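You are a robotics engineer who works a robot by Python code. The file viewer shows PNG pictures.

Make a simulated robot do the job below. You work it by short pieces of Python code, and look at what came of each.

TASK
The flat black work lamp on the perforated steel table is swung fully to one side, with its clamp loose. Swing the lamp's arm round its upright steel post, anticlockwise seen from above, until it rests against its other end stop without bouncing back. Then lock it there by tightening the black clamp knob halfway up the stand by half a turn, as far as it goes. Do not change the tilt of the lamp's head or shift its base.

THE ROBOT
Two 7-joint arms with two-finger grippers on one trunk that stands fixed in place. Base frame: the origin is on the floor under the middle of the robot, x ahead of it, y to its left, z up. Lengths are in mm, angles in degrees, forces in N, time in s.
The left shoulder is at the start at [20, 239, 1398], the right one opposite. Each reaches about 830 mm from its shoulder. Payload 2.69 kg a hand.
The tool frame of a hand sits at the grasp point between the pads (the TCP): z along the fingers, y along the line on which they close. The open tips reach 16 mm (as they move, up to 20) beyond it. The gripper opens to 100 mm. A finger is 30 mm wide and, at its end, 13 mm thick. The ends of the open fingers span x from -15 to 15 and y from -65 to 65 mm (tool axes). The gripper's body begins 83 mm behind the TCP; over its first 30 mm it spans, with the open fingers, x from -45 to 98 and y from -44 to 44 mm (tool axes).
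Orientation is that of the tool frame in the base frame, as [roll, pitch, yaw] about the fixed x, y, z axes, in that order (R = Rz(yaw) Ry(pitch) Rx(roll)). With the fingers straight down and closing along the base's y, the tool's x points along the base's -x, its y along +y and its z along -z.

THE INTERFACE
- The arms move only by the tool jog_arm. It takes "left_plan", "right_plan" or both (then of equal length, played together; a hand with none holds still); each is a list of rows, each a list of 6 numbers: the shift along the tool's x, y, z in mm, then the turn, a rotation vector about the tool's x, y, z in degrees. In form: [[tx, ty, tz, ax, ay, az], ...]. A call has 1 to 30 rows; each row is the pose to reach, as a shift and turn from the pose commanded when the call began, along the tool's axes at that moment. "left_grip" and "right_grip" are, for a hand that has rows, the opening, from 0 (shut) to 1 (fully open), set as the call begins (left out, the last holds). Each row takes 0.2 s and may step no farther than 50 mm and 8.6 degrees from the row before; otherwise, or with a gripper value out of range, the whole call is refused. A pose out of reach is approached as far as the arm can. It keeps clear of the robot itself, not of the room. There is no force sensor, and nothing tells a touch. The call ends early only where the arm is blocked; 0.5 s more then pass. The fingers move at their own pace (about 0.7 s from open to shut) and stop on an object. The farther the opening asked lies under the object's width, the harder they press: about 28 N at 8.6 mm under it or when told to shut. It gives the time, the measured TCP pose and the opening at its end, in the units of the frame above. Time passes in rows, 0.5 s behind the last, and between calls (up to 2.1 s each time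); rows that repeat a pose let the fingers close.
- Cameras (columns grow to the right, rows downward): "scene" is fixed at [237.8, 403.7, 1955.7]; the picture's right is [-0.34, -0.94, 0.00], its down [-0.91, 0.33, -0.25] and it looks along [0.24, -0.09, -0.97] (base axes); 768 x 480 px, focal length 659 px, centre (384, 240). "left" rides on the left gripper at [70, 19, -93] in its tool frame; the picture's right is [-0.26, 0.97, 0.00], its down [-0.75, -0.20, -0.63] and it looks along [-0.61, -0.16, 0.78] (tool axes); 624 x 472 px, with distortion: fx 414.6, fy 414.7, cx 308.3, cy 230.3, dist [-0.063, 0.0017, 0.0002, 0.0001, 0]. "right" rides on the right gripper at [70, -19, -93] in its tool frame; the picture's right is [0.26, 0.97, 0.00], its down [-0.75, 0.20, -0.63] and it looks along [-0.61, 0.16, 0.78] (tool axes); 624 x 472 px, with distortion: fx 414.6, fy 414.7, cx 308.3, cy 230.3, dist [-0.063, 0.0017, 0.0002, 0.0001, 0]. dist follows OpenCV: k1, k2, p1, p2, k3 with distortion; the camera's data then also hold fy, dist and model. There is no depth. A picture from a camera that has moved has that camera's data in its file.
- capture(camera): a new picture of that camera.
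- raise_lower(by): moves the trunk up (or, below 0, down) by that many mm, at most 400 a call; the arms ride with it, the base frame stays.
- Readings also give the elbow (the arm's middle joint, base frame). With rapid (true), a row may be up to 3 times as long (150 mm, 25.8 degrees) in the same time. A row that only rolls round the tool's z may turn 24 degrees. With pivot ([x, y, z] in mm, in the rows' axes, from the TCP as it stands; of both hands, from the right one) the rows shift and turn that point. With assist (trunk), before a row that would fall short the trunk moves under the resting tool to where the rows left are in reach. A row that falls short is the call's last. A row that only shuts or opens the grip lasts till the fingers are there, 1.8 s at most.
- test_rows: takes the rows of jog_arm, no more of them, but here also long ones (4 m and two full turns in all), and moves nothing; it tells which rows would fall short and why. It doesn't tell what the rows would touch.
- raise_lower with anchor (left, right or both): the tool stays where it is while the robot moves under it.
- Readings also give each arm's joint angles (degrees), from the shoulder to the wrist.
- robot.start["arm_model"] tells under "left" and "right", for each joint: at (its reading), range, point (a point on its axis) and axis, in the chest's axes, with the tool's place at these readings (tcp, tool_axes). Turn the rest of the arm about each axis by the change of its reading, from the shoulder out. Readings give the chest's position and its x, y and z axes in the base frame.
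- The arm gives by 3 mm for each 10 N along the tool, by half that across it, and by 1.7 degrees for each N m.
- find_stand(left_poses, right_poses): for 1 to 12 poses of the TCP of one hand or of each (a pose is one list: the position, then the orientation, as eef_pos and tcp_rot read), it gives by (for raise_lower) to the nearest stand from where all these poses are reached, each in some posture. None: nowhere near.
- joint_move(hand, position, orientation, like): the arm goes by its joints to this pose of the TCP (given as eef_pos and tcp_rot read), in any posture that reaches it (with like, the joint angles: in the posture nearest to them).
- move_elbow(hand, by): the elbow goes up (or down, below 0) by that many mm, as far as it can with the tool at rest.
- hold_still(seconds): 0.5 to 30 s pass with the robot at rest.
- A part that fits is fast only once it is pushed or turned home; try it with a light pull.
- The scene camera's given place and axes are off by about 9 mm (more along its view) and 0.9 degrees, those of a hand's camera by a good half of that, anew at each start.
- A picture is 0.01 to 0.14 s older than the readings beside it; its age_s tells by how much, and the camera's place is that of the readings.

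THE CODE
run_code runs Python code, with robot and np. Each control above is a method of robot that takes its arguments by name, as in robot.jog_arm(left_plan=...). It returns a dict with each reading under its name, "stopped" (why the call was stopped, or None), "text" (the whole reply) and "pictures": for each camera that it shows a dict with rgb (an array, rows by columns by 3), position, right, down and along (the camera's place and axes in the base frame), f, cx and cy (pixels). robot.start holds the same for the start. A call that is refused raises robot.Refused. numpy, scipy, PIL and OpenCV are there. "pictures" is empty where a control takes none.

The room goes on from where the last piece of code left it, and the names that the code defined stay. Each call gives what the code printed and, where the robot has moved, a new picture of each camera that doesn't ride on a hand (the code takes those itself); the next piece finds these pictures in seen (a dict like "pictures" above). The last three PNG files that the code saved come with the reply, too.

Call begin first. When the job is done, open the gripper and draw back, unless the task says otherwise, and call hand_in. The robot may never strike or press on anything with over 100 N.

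Request:
begin()

```text
The code runs in /workdir/runs/start0.
time: 0.0
left_eef_pos: [366.7, 411.4, 1337.1]
left_tcp_rot: [-179.8, 0.1, 180.0]
left_width: 100.0
left_joint angles: [159.8, -4.9, -37.9, 112.8, 20.5, -54.8, -47.1]
left_elbow: [152.5, 231.7, 1692.6]
right_eef_pos: [360.9, 55.8, 1334.7]
right_tcp_rot: [-179.8, 0.0, 179.9]
right_width: 99.9
right_joint angles: [140.3, -0.5, 63.1, 97.1, 141.0, 67.1, -106.1]
right_elbow: [234.1, -209.1, 1638.4]
trunk travel left (down, up): [-625.0, 65.0]
chest position: [24.3, -0.1, 1396.8]
chest axes: [[0.9999, -0.0001, -0.0172], [0.0001, 1.0, 0.0], [0.0172, 0.0, 0.9999]]
at 0 s; pictures: scene
```

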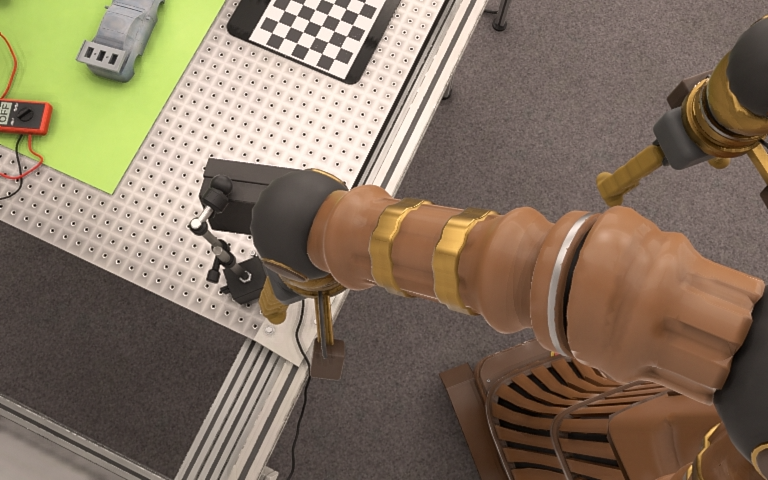

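```python
from PIL import Image
import json
print({k:v for k,v in robot.start.items() if k not in('pictures','text')})
def save(p,name,scale=1):
    im=Image.fromarray(p['rgb'])
    if scale!=1: im=im.resize((int(im.width*scale),int(im.height*scale)),Image.LANCZOS)
    im.save(name)
for c in ['left','right']:
    r=robot.capture(camera=c)
    p=r['pictures'][c]
    print({k:v for k,v in p.items() if k!='rgb'})
    save(p,c+'.png',1.5)
s=robot.start['pictures']['scene']
print({k:v for k,v in s.items() if k!='rgb'})
Image.fromarray(s['rgb']).crop((150,130,390,370)).resize((960,960),Image.LANCZOS).save('s.png')
```

```text
{'stopped': None, 'time': 0.0, 'left_eef_pos': [366.7, 411.4, 1337.1], 'left_tcp_rot': [-179.8, 0.1, 180.0], 'left_width': 100.0, 'left_joint angles': [159.8, -4.9, -37.9, 112.8, 20.5, -54.8, -47.1], 'left_elbow': [152.5, 231.7, 1692.6], 'right_eef_pos': [360.9, 55.8, 1334.7], 'right_tcp_rot': [-179.8, 0.0, 179.9], 'right_width': 99.9, 'right_joint angles': [140.3, -0.5, 63.1, 97.1, 141.0, 67.1, -106.1], 'right_elbow': [234.1, -209.1, 1638.4], 'trunk travel left (down, up)': [-625.0, 65.0], 'chest position': [24.3, -0.1, 1396.8], 'chest axes': [[0.9999, -0.0001, -0.0172], [0.0001, 1.0, 0.0], [0.0172, 0.0, 0.9999]], 'arm_model': {'left': {'at': [159.83, -4.85, -37.89, 112.8, 20.51, -54.84, -47.13], 'range': [[-66.0, 170.0], [-23.0, 147.0], [-147.0, 147.0], [2.0, 144.0], [-164.0, 164.0], [-115.0, 115.0], [-172.0, 172.0]], 'point': [[-4.1, 169.7, 0.4], [-4.1, 238.7, 0.4], [27.5, 230.6, 91.4], [124.0, 229.6, 297.6], [196.5, 291.1, 267.7], [313.1, 411.9, 154.6], [314.9, 411.7, 99.7]], 'axis': [[0.0, -1.0, 0.0], [-0.9445, 0.0, 0.3286], [-0.3274, 0.0847, -0.9411], [-0.5581, 0.7864, 0.2649], [-0.576, -0.5969, 0.5585], [0.732, -0.6807, 0.0273], [-0.0342, 0.0034,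 0.9994]], 'slides': [False, False, False, False, False, False, False], 'tcp': [320.1, 411.2, -50.2], 'tool_axes': [[-0.9994, 0.0005, -0.0342], [0.0007, 1.0, -0.0033], [0.0342, -0.0034, -0.9994]]}, 'right': {'at': [140.27, -0.46, 63.06, 97.07, 140.98, 67.1, -106.09], 'range': [[-66.0, 170.0], [-23.0, 147.0], [-147.0, 147.0], [2.0, 144.0], [-164.0, 164.0], [-115.0, 115.0], [-172.0, 172.0]], 'point': [[-4.1, -169.9, 0.4], [-4.1, -238.9, 0.4], [56.4, -238.1, 75.8], [208.0, -209.9, 243.3], [253.2, -122.3, 228.7], [307.7, 56.6, 151.2], [309.6, 56.4, 96.2]], 'axis': [[0.0, -1.0, 0.0], [0.78, 0.0, -0.6258], [0.6258, 0.008, 0.7799], [-0.6976, 0.453, 0.5551], [0.2692, 0.8837, -0.3829], [-0.96, 0.2779, -0.0336], [0.0341, -0.003, -0.9994]], 'slides': [False, False, False, False, False, False, False], 'tcp': [314.7, 55.9, -53.7], 'tool_axes': [[-0.9994, 0.0008, -0.0341], [0.0009, 1.0, -0.0029], [0.0341, -0.003, -0.9994]]}}}
{'position': array([ 296.5,  429. , 1428.8]), 'right': array([ 0.2572,  0.9664, -0.0028]), 'down': array([ 0.7507, -0.1979,  0.6303]), 'along': array([ 0.6085, -0.1642, -0.7763]), 'f': 414.6, 'cx': 308.3, 'cy': 230.3, 'fy': 414.7, 'dist': array([-0.063 ,  0.0017,  0.0002,  0.0001,  0.    ]), 'model': 'radial', 'age_s': 0.029}
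{'position': array([ 290.9,   39. , 1425.1]), 'right': array([-0.2569,  0.9664, -0.0042]), 'down': array([0.7501, 0.2021, 0.6297]), 'along': array([ 0.6093,  0.1587, -0.7769]), 'f': 414.6, 'cx': 308.3, 'cy': 230.3, 'fy': 414.7, 'dist': array([-0.063 ,  0.0017,  0.0002,  0.0001,  0.    ]), 'model': 'radial', 'age_s': 0.028}
{'position': array([ 237.8,  403.7, 1955.7]), 'right': array([-0.3432, -0.9393,  0.    ]), 'down': array([-0.9094,  0.3322, -0.2504]), 'along': array([ 0.2352, -0.0859, -0.9682]), 'f': 659.4, 'cx': 384.0, 'cy': 240.0, 'age_s': 0.098}
at 0 s; pictures: left.png, right.png, s.png
```

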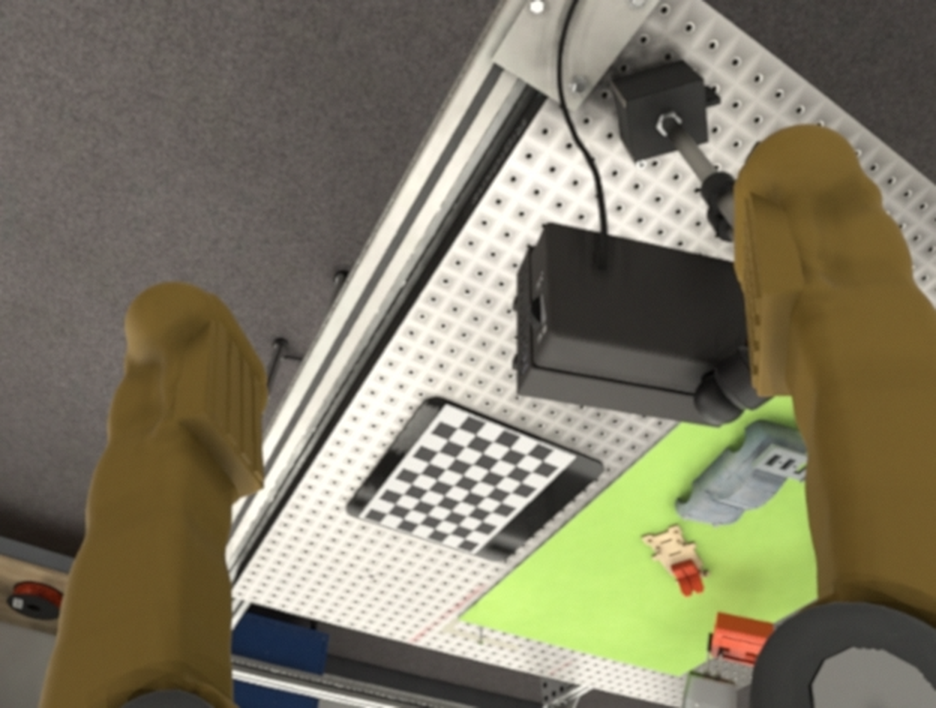

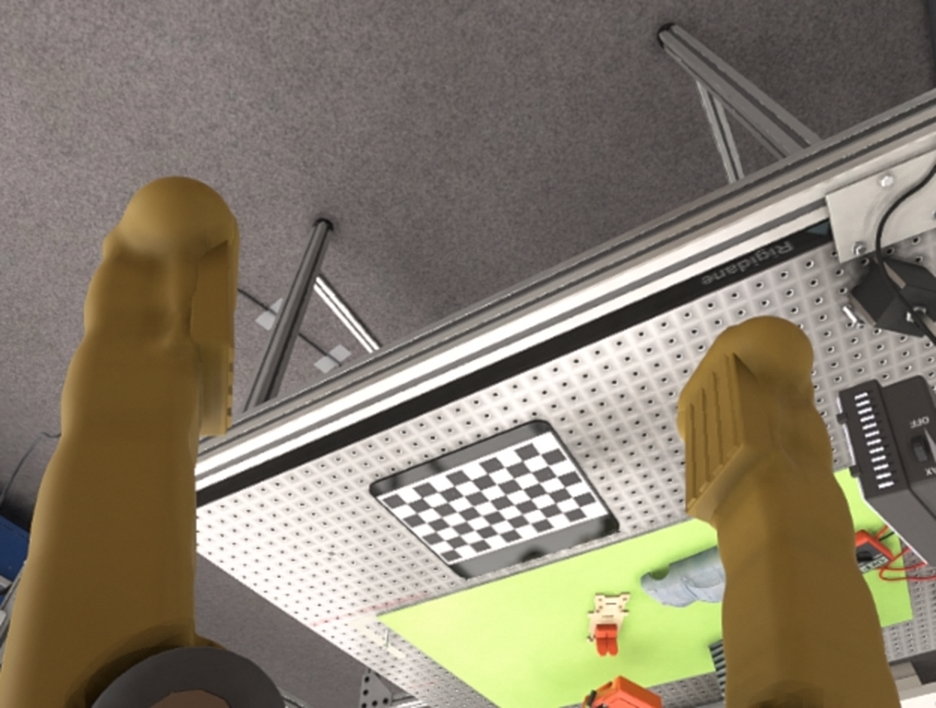

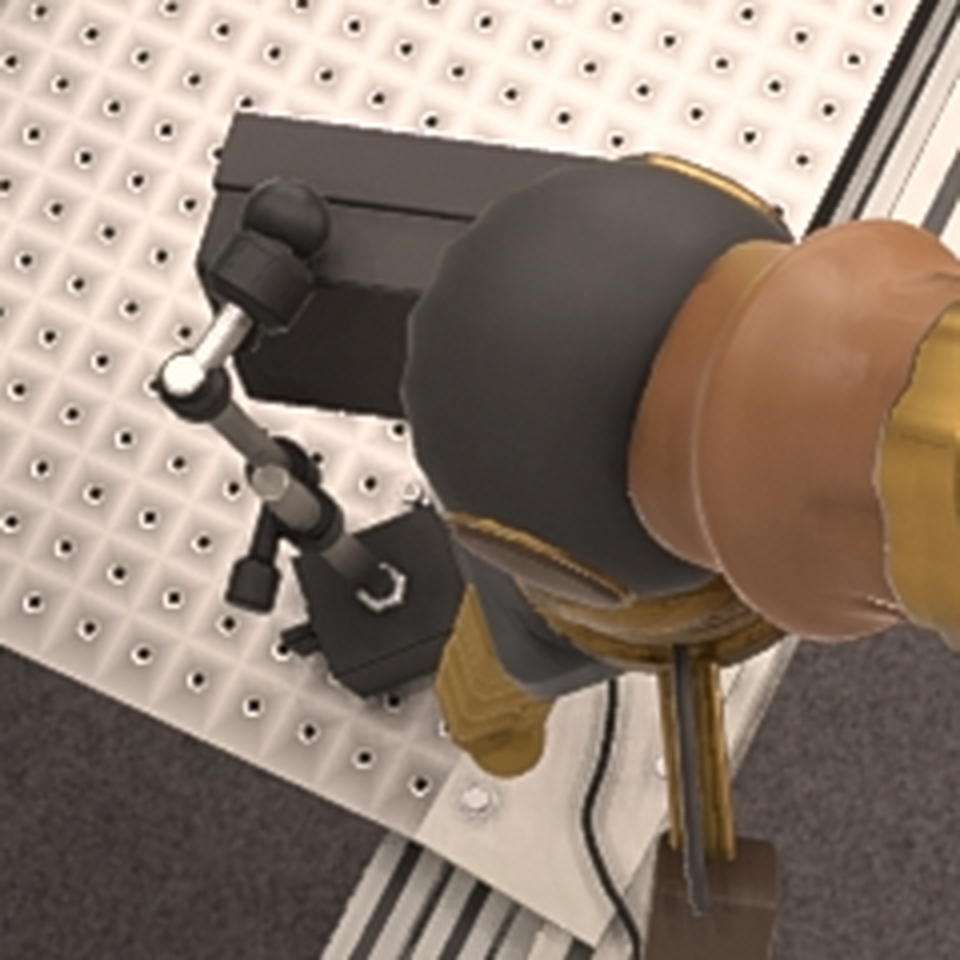

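```python
import cv2
from scipy.spatial.transform import Rotation as Rot
np.set_printoptions(precision=1,suppress=True,linewidth=150)
def ray(p,u,v):
    if 'dist' in p:
        K=np.array([[p['f'],0,p['cx']],[0,p['fy'],p['cy']],[0,0,1]])
        x,y=cv2.undistortPoints(np.array([[[u,v]]],float),K,np.array(p['dist']))[0,0]
    else: x,y=(u-p['cx'])/p['f'],(v-p['cy'])/p['f']
    d=x*np.array(p['right'])+y*np.array(p['down'])+np.array(p['along'])
    return np.array(p['position']),d/np.linalg.norm(d)
def proj(p,X):
    X=np.array(X,float)-p['position']
    x,y,z=X@p['right'],X@p['down'],X@p['along']
    x=x/z;y=y/z
    if 'dist' in p:
        r2=x*x+y*y;k=1+p['dist'][0]*r2+p['dist'][1]*r2*r2
        x=x*k;y=y*k
    return np.array([p['cx']+p['f']*x,p['cy']+p['f']*y]).T
def tri(*obs):
    A=np.zeros((3,3));b=np.zeros(3);rs=[]
    for p,u,v in obs:
        o,d=ray(p,u,v);M=np.eye(3)-np.outer(d,d);A+=M;b+=M@o;rs.append((o,M))
    X=np.linalg.solve(A,b)
    return X,[round(float(np.linalg.norm(M@(X-o))),1) for o,M in rs]
def onz(p,u,v,z):
    o,d=ray(p,u,v);return o+d*(z-o[2])/d[2]
S0=robot.start['pictures']['scene']
L0=robot.capture(camera='left')['pictures']['left'];R0=robot.capture(camera='right')['pictures']['right']
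print('nut',tri((S0,245.7,276.7),(L0,445.3,82.7),(R0,918/1.5,318/1.5)))
print('ball',tri((S0,150+285/4,130+220/4),(L0,718/1.5,402/1.5)))
print('checker corner',tri((S0,345,79),(L0,445/1.5,404/1.5),(R0,550/1.5,432/1.5)))
print('green corner',tri((L0,461/1.5,620/1.5),(R0,379/1.5,616/1.5)))
print('bolt',tri((S0,150+477/4,130+799/4),(L0,636/1.5,2/1.5)))
```

```text
nut (array([496.6, 534.3, 969.7]), [1.2, 6.2, 7.4])
ball (array([ 557.5,  500.6, 1189.7]), [1.3, 1.3])
checker corner (array([785.6, 276.6, 914.6]), [0.8, 5.2, 4.9])
green corner (array([1295.9,  159.2,  907.8]), [2.7, 2.7])
bolt (array([418.2, 534.2, 894.6]), [0.9, 0.9])
at 0 s; pictures: none, as the robot has not moved
```

```python
state=dict(robot.start)
def upd(r):
    for k,v in r.items():
        if k not in('pictures','text'): state[k]=v
    return r
def RM(rpy): return Rot.from_euler('xyz',rpy,degrees=True).as_matrix()
def RPY(R): return Rot.from_matrix(R).as_euler('xyz',degrees=True)
def pose(h): return np.array(state[h+'_eef_pos'],float),RM(state[h+'_tcp_rot'])
def rows_to(p0,R0,poses):
    return [list(map(float,np.r_[R0.T@(np.array(p)-p0),np.degrees(Rot.from_matrix(R0.T@R).as_rotvec())])) for p,R in poses]
def interp(p0,R0,p1,R1,step=30,astep=6):
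    rv=Rot.from_matrix(R0.T@R1).as_rotvec()
    n=int(max(1,np.ceil(np.linalg.norm(np.array(p1)-p0)/step),np.ceil(np.degrees(np.linalg.norm(rv))/astep)))
    return [(p0+(np.array(p1)-p0)*i/n,R0@Rot.from_rotvec(rv*i/n).as_matrix()) for i in range(1,n+1)]
def show(h):
    print(h,state[h+'_eef_pos'],state[h+'_tcp_rot'],'w',state[h+'_width'],'j',state[h+'_joint angles'],'elb',state[h+'_elbow'],'stop',state['stopped'],'t',state['time'])
def move(h,p1,R1=None,grip=None,step=30,astep=6,test=False,**kw):
    p0,R0=pose(h)
    if R1 is None:R1=R0
    ps=interp(p0,R0,p1,R1,step,astep)
    rows=rows_to(p0,R0,ps)
    if test:
        r=robot.test_rows(**{h+'_plan':rows});print(r['text']);return r
    assert len(rows)<=30,len(rows)
    a={h+'_plan':rows}
    if grip is not None:a[h+'_grip']=grip
    r=upd(robot.jog_arm(**a,**kw));show(h);return r
def cap(c,name=None,scale=1.5,flip=False):
    p=robot.capture(camera=c)['pictures'][c]
    if name:
        im=Image.fromarray(p['rgb'])
        if flip: im=im.rotate(180)
        im.resize((int(im.width*scale),int(im.height*scale)),Image.LANCZOS).save(name)
    return p
def crop(p,box,name,k=4):
    Image.fromarray(p['rgb']).crop(box).resize(((box[2]-box[0])*k,(box[3]-box[1])*k),Image.LANCZOS).save(name)
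move('left',[260,600,1337],test=True)
r=move('left',[260,600,1337])
L1=cap('left','l.png',2)
S1=cap('scene');crop(S1,(150,130,390,370),'s.png')
```

```text
every row is in reach
left [257.3, 600.5, 1335.7] [-179.7, 0.1, 180.0] w 100.0 j [162.6, 16.8, -61.2, 100.1, 9.9, -57.2, -67.7] elb [129.3, 356.0, 1678.6] stop None t 3.1
at 3 s; pictures: scene, l.png, s.png
```

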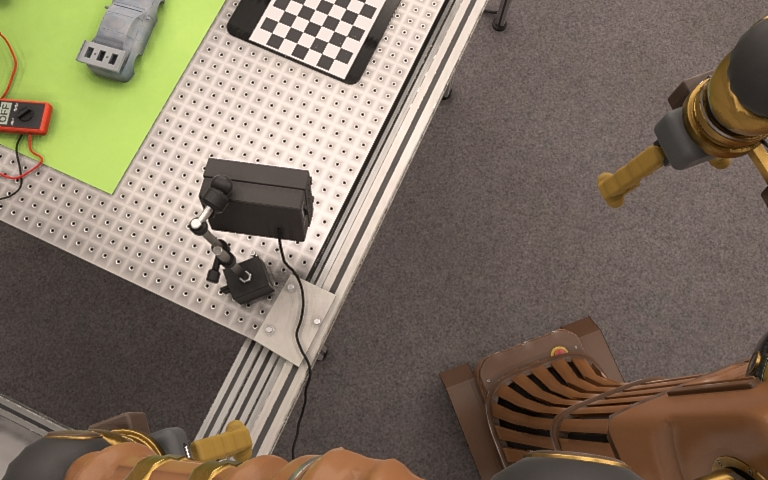

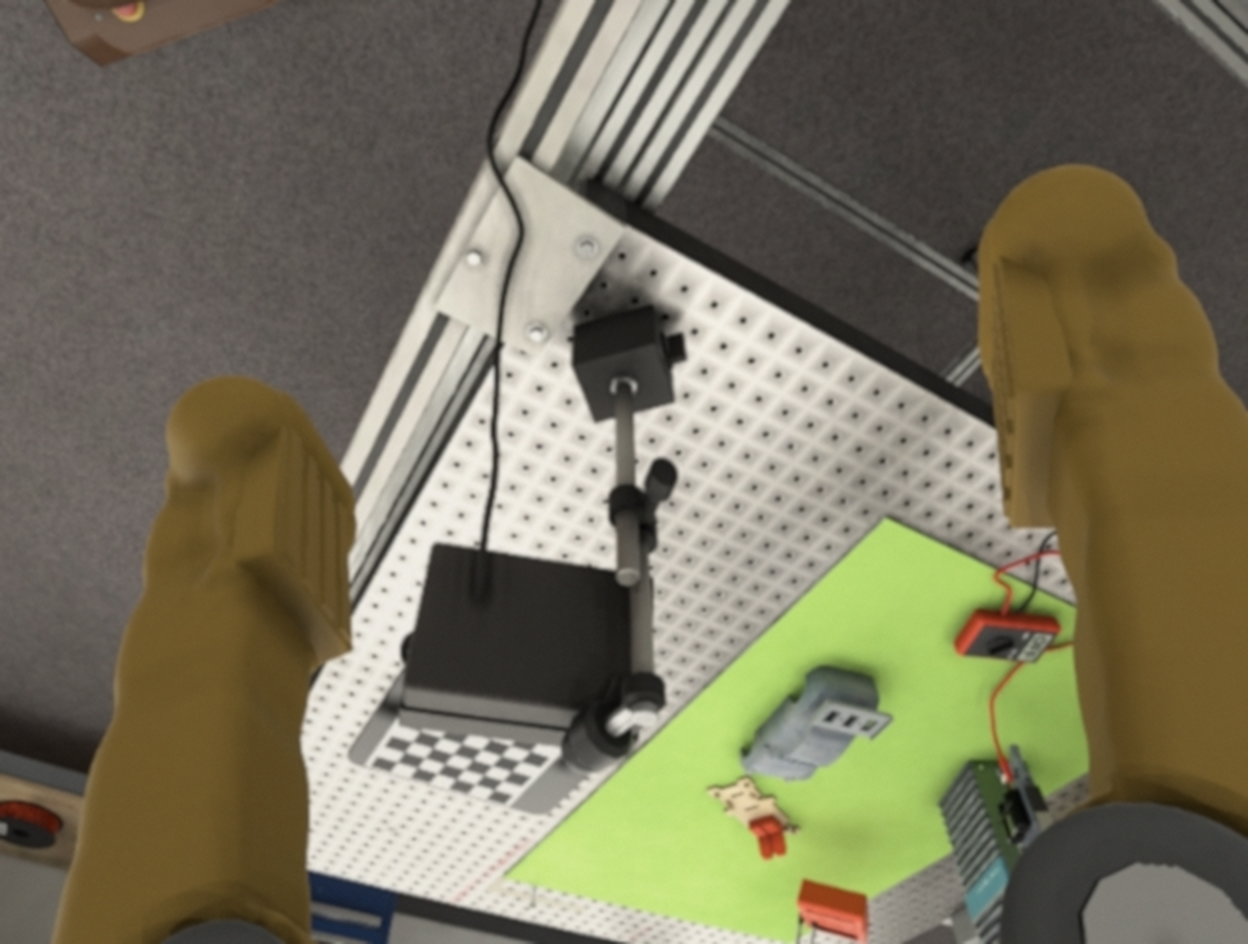

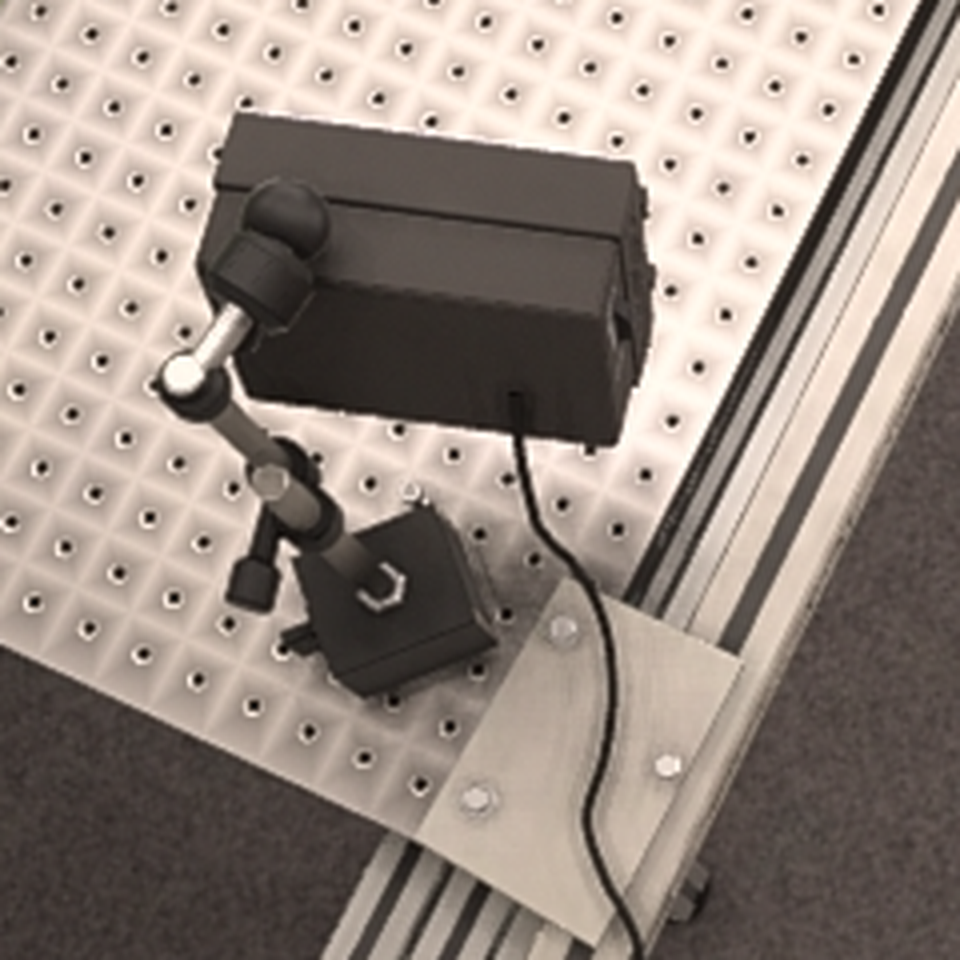

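```python
def Rz(a): return Rot.from_euler('z',a,degrees=True).as_matrix()
def Ry(a): return Rot.from_euler('y',a,degrees=True).as_matrix()
def Rx(a): return Rot.from_euler('x',a,degrees=True).as_matrix()
DOWN=np.diag([-1.,1,-1])
def ori(yaw,tilt,roll=0):
    # tool z tilted from straight down toward the horizontal heading yaw; roll about tool z
    return Rz(yaw)@Ry(-tilt)@DOWN@Rz(roll)
print(ori(0,45))
for P,Rr in [([330,600,1200],ori(0,30)),([340,640,1150],ori(-20,40))]:
    move('left',P,Rr,test=True)
crop(L1,(250,130,400,400),'l.png',4)
print(tri((S1,150+271/4,130+482/4),(L1,628/2,576/2)))
print('knob',tri((S1,150+252/4,130+585/4),(L1,661/2,478/2)))
print('nut',tri((S1,245.7,276.7),(L1,624/2,386/2),(L0,445.3,82.7)))
print('top',tri((S1,150+184/4,130+374/4),(L1,644/2,722/2)))
print('ball',tri((S1,150+285/4,130+220/4),(L0,718/1.5,402/1.5),(L1,588/2,747/2)))
```

```text
[[-0.7  0.   0.7]
 [ 0.   1.   0. ]
 [-0.7  0.  -0.7]]
every row is in reach
every row is in reach
(array([ 500.9,  538.4, 1125.9]), [1.6, 1.6])
knob (array([ 485.2,  562.8, 1071.4]), [0.8, 0.8])
nut (array([500.1, 538.3, 948. ]), [1.9, 0.2, 1.8])
top (array([ 516.4,  541. , 1205.4]), [2.1, 2.1])
ball (array([ 559.4,  501.6, 1187.3]), [2.0, 0.9, 1.1])
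at 3 s; pictures: scene, l.png
```

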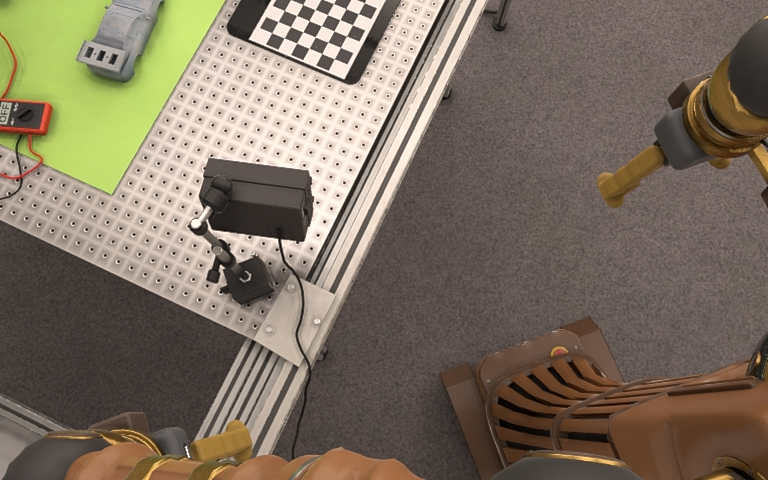

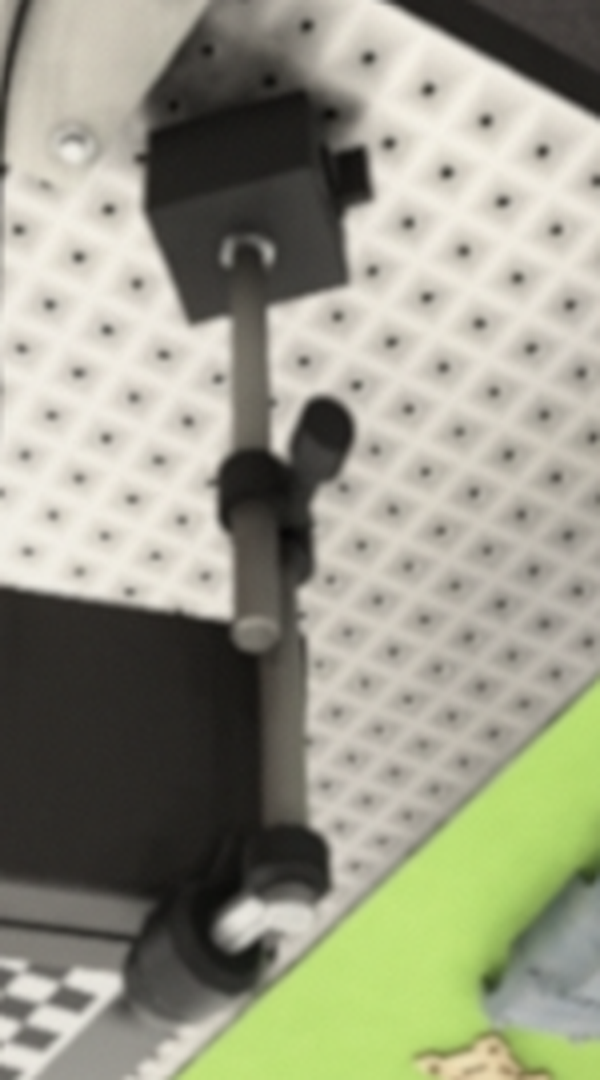

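```python
move('left',[330,600,1200],ori(0,30))
L2=cap('left','l2.png',2,flip=True)
move('left',[350,640,1130],ori(-20,40))
L3=cap('left','l3.png',2,flip=True)
```

```text
left [330.5, 601.0, 1199.9] [180.0, 29.7, 179.9] w 100.0 j [169.5, 40.8, -54.6, 109.5, 42.3, -22.0, -103.4] elb [76.9, 466.0, 1622.2] stop None t 5.7
left [351.5, 637.9, 1130.8] [-179.7, 40.1, 160.2] w 100.0 j [157.8, 60.3, -49.3, 86.3, 44.2, -41.1, -126.8] elb [92.6, 528.5, 1519.7] stop None t 7.9
at 8 s; pictures: scene, l2.png, l3.png
```

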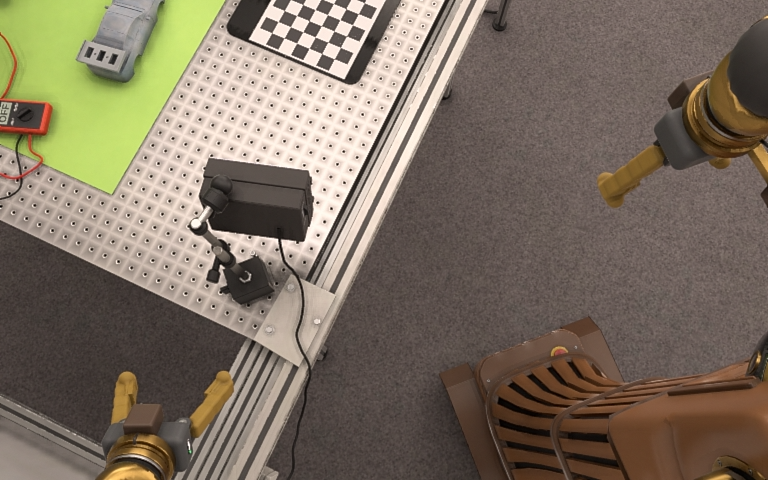

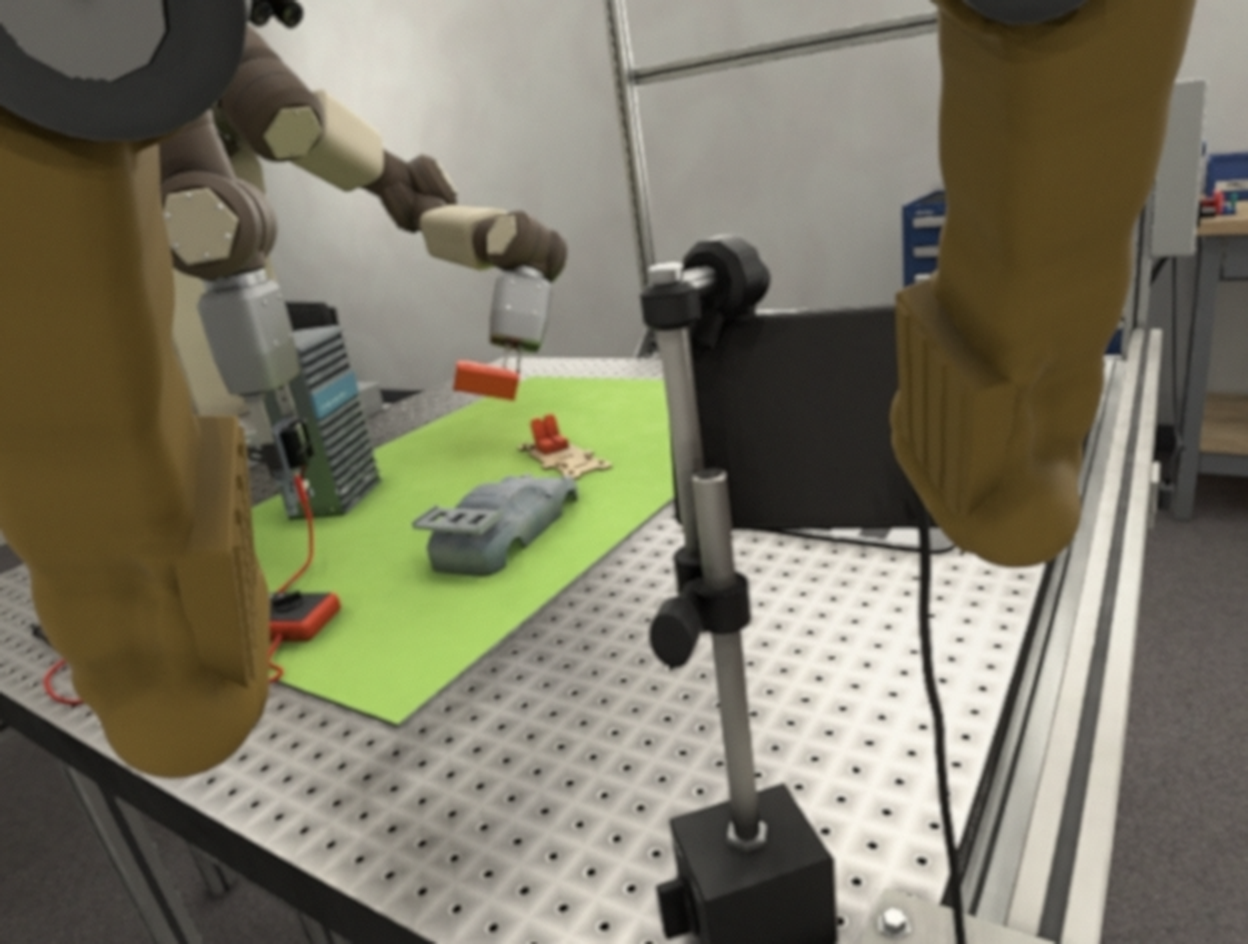

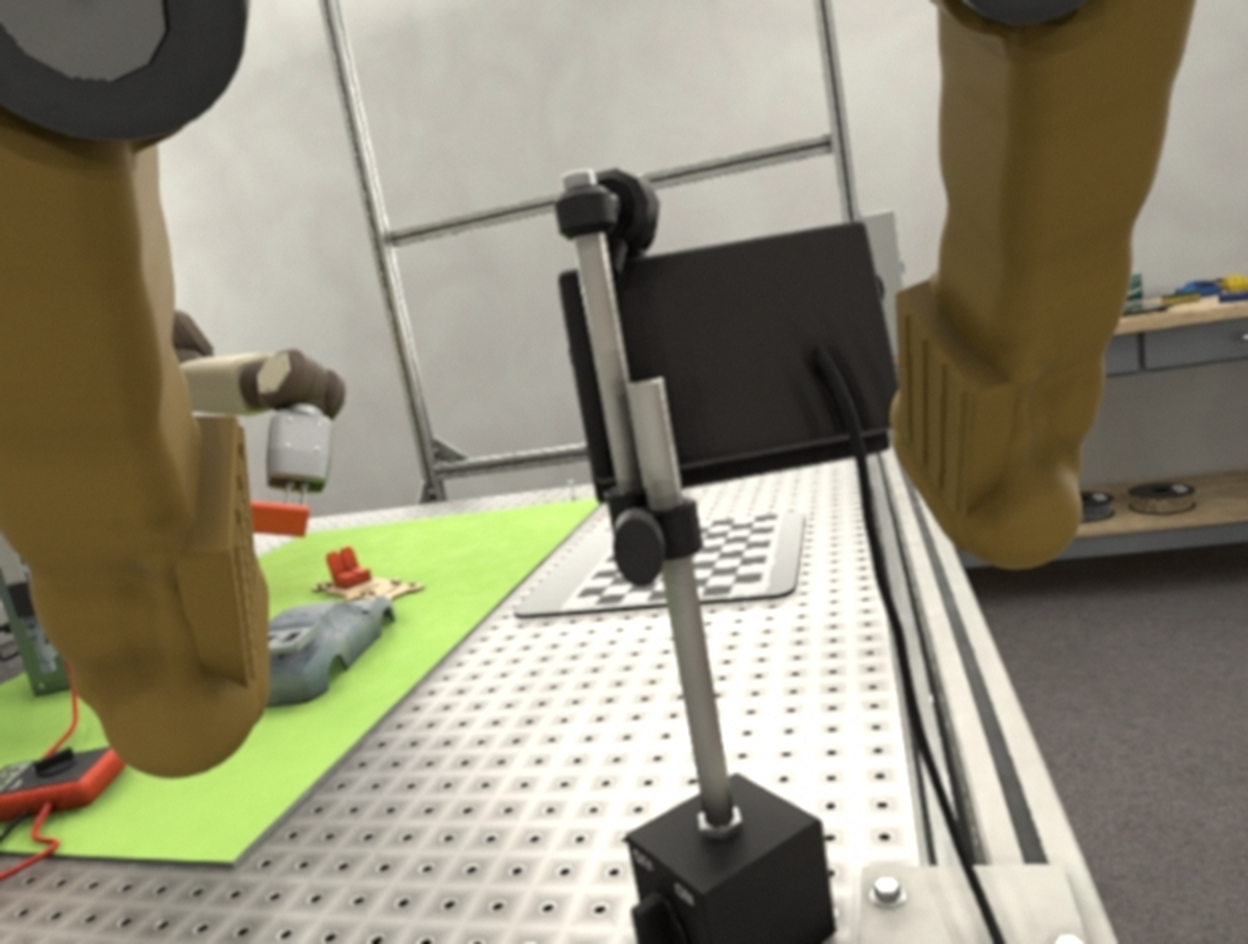

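```python
def rect(p,z,x0=380,x1=800,y0=200,y1=640,k=2):
    xs=np.arange(x1,x0,-1/k);ys=np.arange(y1,y0,-1/k)
    X,Y=np.meshgrid(xs,ys,indexing='ij')
    P=np.stack([X.ravel(),Y.ravel(),np.full(X.size,z)],1)
    uv=proj(p,P).astype(np.float32)
    return cv2.remap(p['rgb'],uv[:,0].reshape(X.shape),uv[:,1].reshape(X.shape),cv2.INTER_CUBIC)
ims=[rect(p,895,k=1.5) for p in (S1,L0,L1,L2)]
Image.fromarray(np.vstack([np.hstack(ims[:2]),np.hstack(ims[2:])])).save('r.png')
def fl(u,v,k=2): return (623-(u+0.5)/k+0.5,471-(v+0.5)/k+0.5)
def nf(u,v,k=2): return ((u+0.5)/k-0.5,(v+0.5)/k-0.5)
print('posttop',tri((L1,*nf(628,576)),(L2,*fl(709,475)),(L3,*fl(645,381))))
print('nut',tri((L1,*nf(624,386)),(L2,*fl(747,832)),(L3,*fl(719,820))))
print('knob face',tri((L2,*fl(671,640)),(L3,*fl(638,549)),(S1,150+249/4,130+600/4)))
print('rodtop',tri((L2,*fl(665,268)),(L3,*fl(579,175)),(L1,*nf(644,724))))
print('green',tri((L2,*fl(401,723)),(L3,*fl(233,862)),(L1,*nf(886,518))))
```

```text
posttop (array([ 498.4,  540.1, 1129.9]), [0.6, 1.0, 0.6])
nut (array([497.1, 538.9, 954. ]), [0.9, 1.1, 0.9])
knob face (array([ 479. ,  564.8, 1077.6]), [0.9, 0.9, 1.4])
rodtop (array([ 519.9,  541.6, 1204.6]), [0.3, 0.7, 0.5])
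green (array([727.1, 715.1, 896.5]), [2.6, 0.2, 2.4])
at 8 s; pictures: r.png
```

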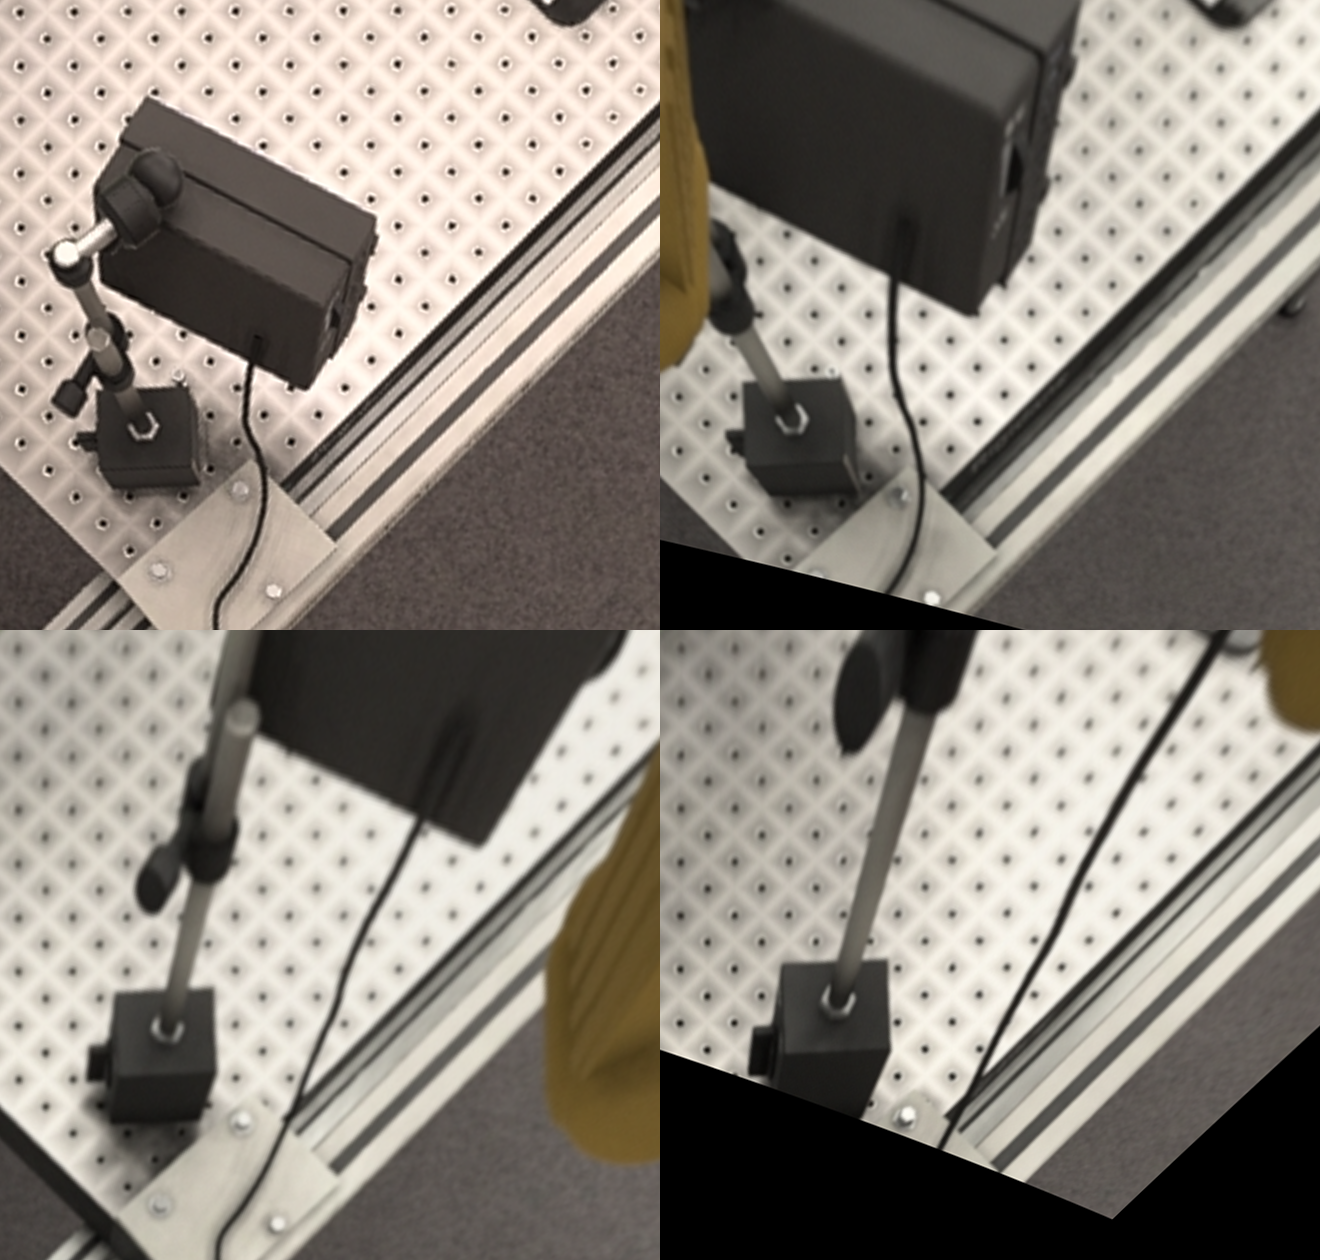

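```python
views=[]
def addview(p,h='left'):
    P,R=pose(h);views.append((p,P,R))
# earlier views with their readings
views=[(L0,np.array([366.7,411.4,1337.1]),RM([-179.8,0.1,180.0])),(L1,np.array([257.3,600.5,1335.7]),RM([-179.7,0.1,180.0])),
(L2,np.array([330.5,601.0,1199.9]),RM([180.0,29.7,179.9])),(L3,np.array([351.5,637.9,1130.8]),RM([-179.7,40.1,160.2]))]
move('left',[330,600,1280],ori(0,15))
move('left',[350,580,1320],ori(55,15),test=True)
move('left',[350,580,1320],ori(55,15))
L4=cap('left','l4.png',1.5,flip=True);addview(L4)
```

```text
left [328.8, 599.9, 1278.4] [179.8, 15.2, 179.8] w 100.0 j [150.9, 18.0, -60.5, 102.8, 43.9, -47.4, -90.1] elb [177.6, 361.4, 1651.7] stop None t 9.6
every row is in reach
left [349.3, 578.1, 1320.9] [179.8, 14.9, -125.0] w 100.0 j [137.3, -1.7, -69.1, 106.0, 55.1, -52.7, -34.8] elb [248.9, 255.6, 1629.9] stop None t 12.6
at 13 s; pictures: scene, l4.png
```

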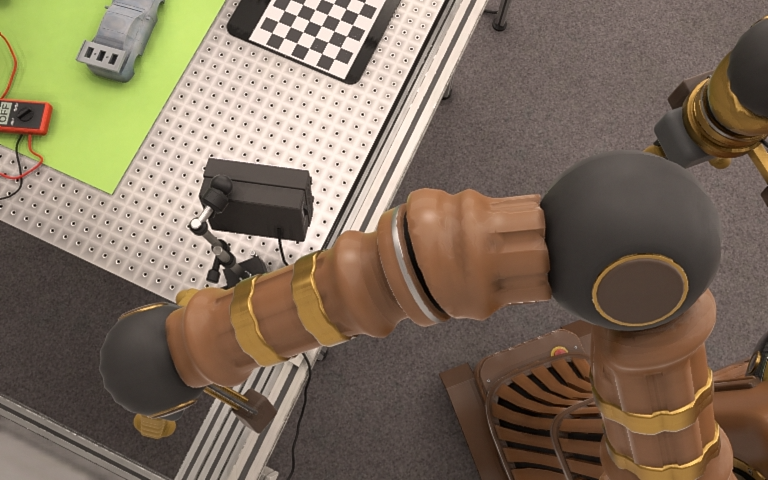

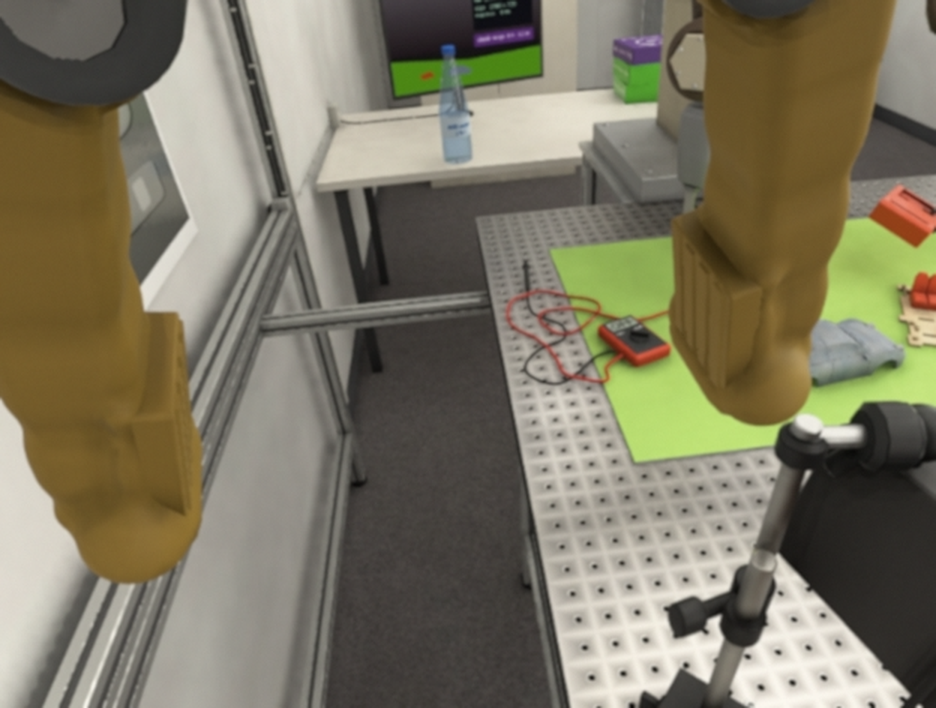

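```python
for uv in [(0,397),(90,433),(170,468)]: print('rail',onz(S1,*uv,890))
for uv in [(290,200),(262,320),(200,480),(135,708)]: print('rail L4',onz(L4,*fl(*uv,1.5),890))
for uv in [(0,420),(130,478)]: print('rail outer',onz(S1,*uv,890))
for uv in [(0,225),(250,340),(300,367)]: print('table edge',onz(S1,*uv,895))
```

```text
rail [464.4 963.8 890. ]
rail [362.7 843.8 890. ]
rail [270.3 741.  890. ]
rail L4 [ 992.7 1707.3  890. ]
rail L4 [ 662.  1321.2  890. ]
rail L4 [ 419.3 1085.8  890. ]
rail L4 [246.5 894.5 890. ]
rail outer [429.9 971.  890. ]
rail outer [277.2 802.2 890. ]
table edge [740.  903.5 895. ]
table edge [413.9 567.5 895. ]
table edge [346.1 505.7 895. ]
at 13 s; pictures: none, as the robot has not moved
```

```python
move('left',[430,640,1300],ori(0,10))
L5=cap('left');addview(L5)
move('left',[470,660,1290],ori(-50,10),test=True)
move('left',[470,660,1290],ori(-50,10))
L6=cap('left','l6.png',2,flip=True);addview(L6)
move('left',[520,680,1270],ori(-80,15),test=True)
```

```text
left [428.5, 642.6, 1299.2] [-179.9, 10.2, -179.8] w 100.0 j [134.3, 22.4, -56.7, 69.6, 40.1, -65.2, -70.4] elb [238.7, 385.7, 1585.6] stop None t 15.2
every row is in reach
left [469.6, 659.7, 1291.7] [-179.0, 9.7, 129.7] w 100.0 j [121.7, 39.4, -37.7, 30.8, 25.1, -86.8, -103.5] elb [235.2, 454.1, 1503.0] stop None t 18.1
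left hand would fall short: row 1, 2, 3, 4, 5 (row 1: the arm is stretched; short by 14.0 mm and 6.0 degrees; no clear posture reaches the last pose from here; with assist the robot looks for a place from which the rows are in reach)
at 18 s; pictures: scene, l6.png
```

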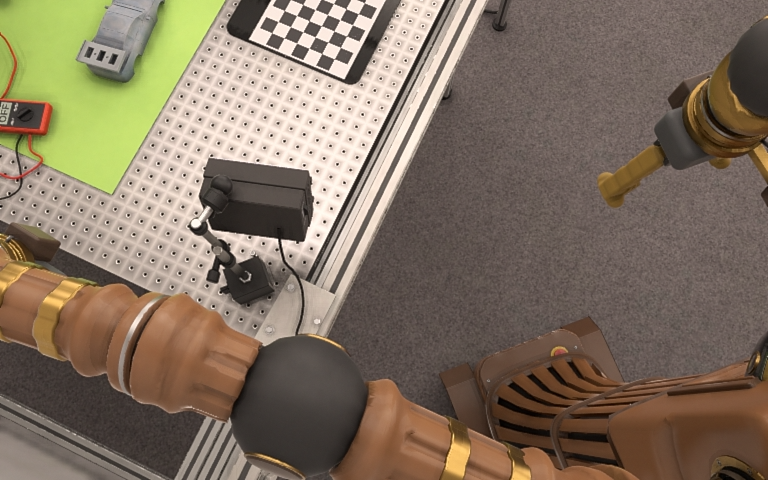

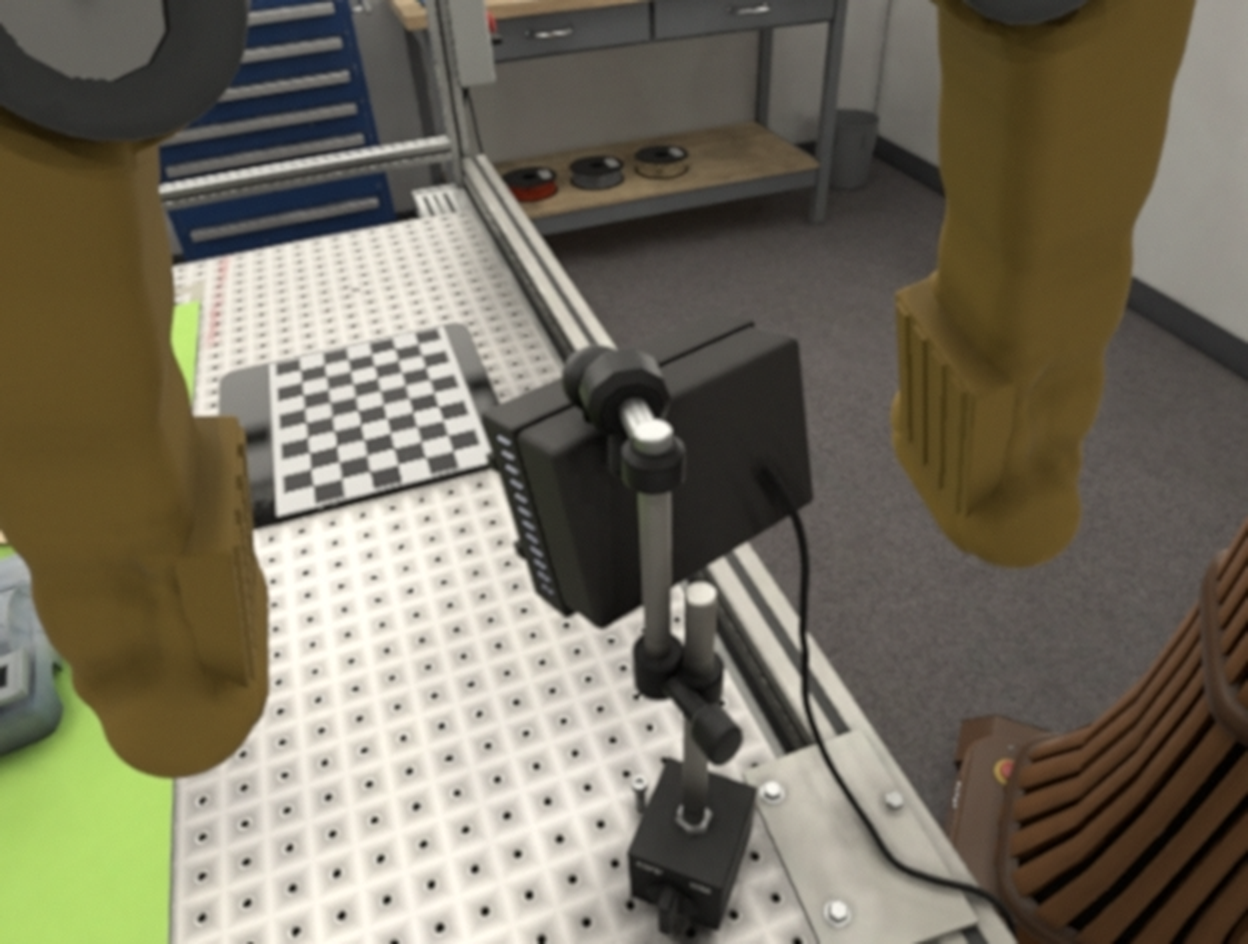

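```python
from scipy import ndimage as ndi
from scipy.optimize import least_squares
def holes(p,sig=1.3):
    g=p['rgb'].astype(float).mean(2)
    lg=ndi.gaussian_laplace(g,sig)*sig**2
    bg=ndi.median_filter(g,13)
    mn=ndi.minimum_filter(ndi.median_filter(g,7),9)
    sat=ndi.uniform_filter(p['rgb'].astype(float).max(2)-p['rgb'].astype(float).min(2),5)
    m=(lg==ndi.maximum_filter(lg,7))&(lg>0.09*bg)&(bg>130)&(mn>100)&(sat<35)
    m[:4]=0;m[-4:]=0;m[:,:4]=0;m[:,-4:]=0
    out=[]
    for v,u in zip(*np.nonzero(m)):
        du=0.5*(lg[v,u-1]-lg[v,u+1])/(lg[v,u-1]-2*lg[v,u]+lg[v,u+1]);dv=0.5*(lg[v-1,u]-lg[v+1,u])/(lg[v-1,u]-2*lg[v,u]+lg[v+1,u])
        out.append((u+du,v+dv))
    return np.array(out)
def tablepts(p,z=895):
    H=holes(p);X=np.array([onz(p,u,v,z) for u,v in H])
    dist=np.linalg.norm(X-p['position'],axis=1)
    ok=(X[:,0]+X[:,1]>1000)&(X[:,1]-X[:,0]<135)&(X[:,0]+X[:,1]<1400)&(X[:,1]-X[:,0]>-400)&(dist<(1300 if 'dist' not in p else 800))&((X-p['position'])@p['along']>0)
    return H[ok],X[ok]
def gridfit(X):
    best=None
    c=X[:,:2]-[600,550]
    for a in np.arange(41,49,0.1):
        e1=np.array([np.cos(np.radians(a)),np.sin(np.radians(a))]);e2=np.array([-e1[1],e1[0]])
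        for s in np.arange(24,27,0.05):
            z1=np.exp(2j*np.pi*(c@e1)/s).mean();z2=np.exp(2j*np.pi*(c@e2)/s).mean()
            sc=abs(z1)+abs(z2)
            if best is None or sc>best[0]:best=(sc,a,s,np.angle(z1)/2/np.pi*s,np.angle(z2)/2/np.pi*s)
    return best
for p in [v[0] for v in views]+[S1]:
    H,X=tablepts(p);print(len(H),np.round(gridfit(X),2).tolist() if len(H)>5 else '')
```

```text
33 [1.88, 45.3, 25.55, 9.64, -2.13]
100 [1.87, 45.3, 25.5, 9.82, -2.0]
115 [1.96, 45.2, 25.5, 9.42, -4.2]
114 [1.95, 45.3, 25.3, 9.37, -1.89]
60 [1.99, 45.2, 25.65, 7.04, -9.81]
116 [1.99, 45.1, 25.6, 10.53, -4.3]
108 [1.97, 45.1, 25.45, 12.24, -0.86]
109 [1.96, 45.2, 25.4, 11.96, -6.23]
at 18 s; pictures: none, as the robot has not moved
```

```python
def camR(p): return np.stack([p['right'],p['down'],p['along']],1)
def match(p,z=895):
    H,X=tablepts(p,z);sc,a,s,o1,o2=gridfit(X)
    e1=np.array([np.cos(np.radians(a)),np.sin(np.radians(a))]);e2=np.array([-e1[1],e1[0]])
    if o1<-3:o1+=s
    if o2>9:o2-=s
    c=X[:,:2]-[600,550];I=np.stack([(c@e1-o1)/s,(c@e2-o2)/s],1)
    ok=np.abs(I-np.round(I)).max(1)<0.17
    return H[ok],np.round(I[ok])
obs=[match(v[0]) for v in views];sobs=match(S1)
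# nominal hand-eye
for p,P,R in views: print(R.T@(p['position']-P),np.round(Rot.from_matrix(R.T@camR(p)).as_rotvec(degrees=True),2))
def adj(p,d):
    q=dict(p);Rc=camR(p);Rn=Rc@Rot.from_rotvec(d[3:6],degrees=True).as_matrix()
    q['position']=np.array(p['position'])+Rc@d[:3];q['right'],q['down'],q['along']=Rn.T
    return q
def gridpts(g,I):
    a=np.radians(g[3]);e1=np.array([np.cos(a),np.sin(a),0]);e2=np.array([-e1[1],e1[0],0])
    return np.array(g[:3])+g[4]*(I[:,:1]*e1+I[:,1:]*e2)
def res(x,sp=0.6,sr=0.12):
    he=x[:6];g=x[6:11];sc=x[11:17];out=[he[:3]/3,he[3:]/0.35,sc[:3]/7,sc[3:]/0.6]
    for i,((p,P,R),(H,I)) in enumerate(zip(views,obs)):
        d=x[17+6*i:23+6*i]
        q=adj(adj(p,he),d)
        out+=[((proj(q,gridpts(g,I))-H)/0.4).ravel(),d[:3]/sp,d[3:]/sr]
    out.append(((proj(adj(S1,sc),gridpts(g,sobs[1]))-sobs[0])/0.4).ravel())
    return np.concatenate(out)
x0=np.r_[np.zeros(6),609,555,895,45.2,25.4,np.zeros(6+6*len(views))]
sol=least_squares(res,x0,loss='soft_l1');x=sol.x
np.set_printoptions(precision=2)
cov=np.linalg.inv(sol.jac.T@sol.jac);sd=np.sqrt(np.diag(cov))
print('he',x[:6],sd[:6]);print('grid',x[6:11],sd[6:11]);print('scene',x[11:17],sd[11:17]);print(x[17:].reshape(-1,6));print(np.sqrt(np.mean(res(x)**2)))
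```

```text
[ 70.   17.3 -91.9] [-27.3 -35.5 100.3]
[ 69.4  17.5 -93.4] [-27.2 -35.4 100.4]
[ 69.2  17.9 -93.5] [-27.2 -35.6 100.4]
[ 71.8  17.5 -91.9] [-27.5 -35.5 100.4]
[ 72.9  17.3 -94.1] [-27.3 -35.5 100.2]
[ 68.6  19.  -94.2] [-27.4 -35.5 100.4]
[ 71.6  18.4 -92.5] [-27.4 -35.6 100.4]
he [-2.86  0.93  2.37 -0.27  0.3   0.49] [0.88 1.07 1.35 0.06 0.13 0.1 ]
grid [613.32 554.6  897.12  44.92  25.5 ] [0.98 0.91 1.8  0.15 0.1 ]
scene [ 1.67 -0.4  -7.67 -0.07 -0.05  0.31] [2.73 2.79 3.15 0.13 0.13 0.15]
[[ 0.05 -0.14  0.12  0.02 -0.06  0.03]
 [-0.05  0.01 -0.34 -0.04 -0.05 -0.01]
 [-0.48 -0.4  -0.38  0.01  0.05 -0.  ]
 [ 0.47  0.51 -0.07  0.06 -0.04  0.04]
 [ 0.04  0.43  0.45 -0.13  0.1   0.01]
 [-0.83 -0.27  0.09  0.05 -0.   -0.01]
 [ 0.46 -0.01  0.2  -0.03  0.04 -0.04]]
0.28684626177581446
at 18 s; pictures: none, as the robot has not moved
```

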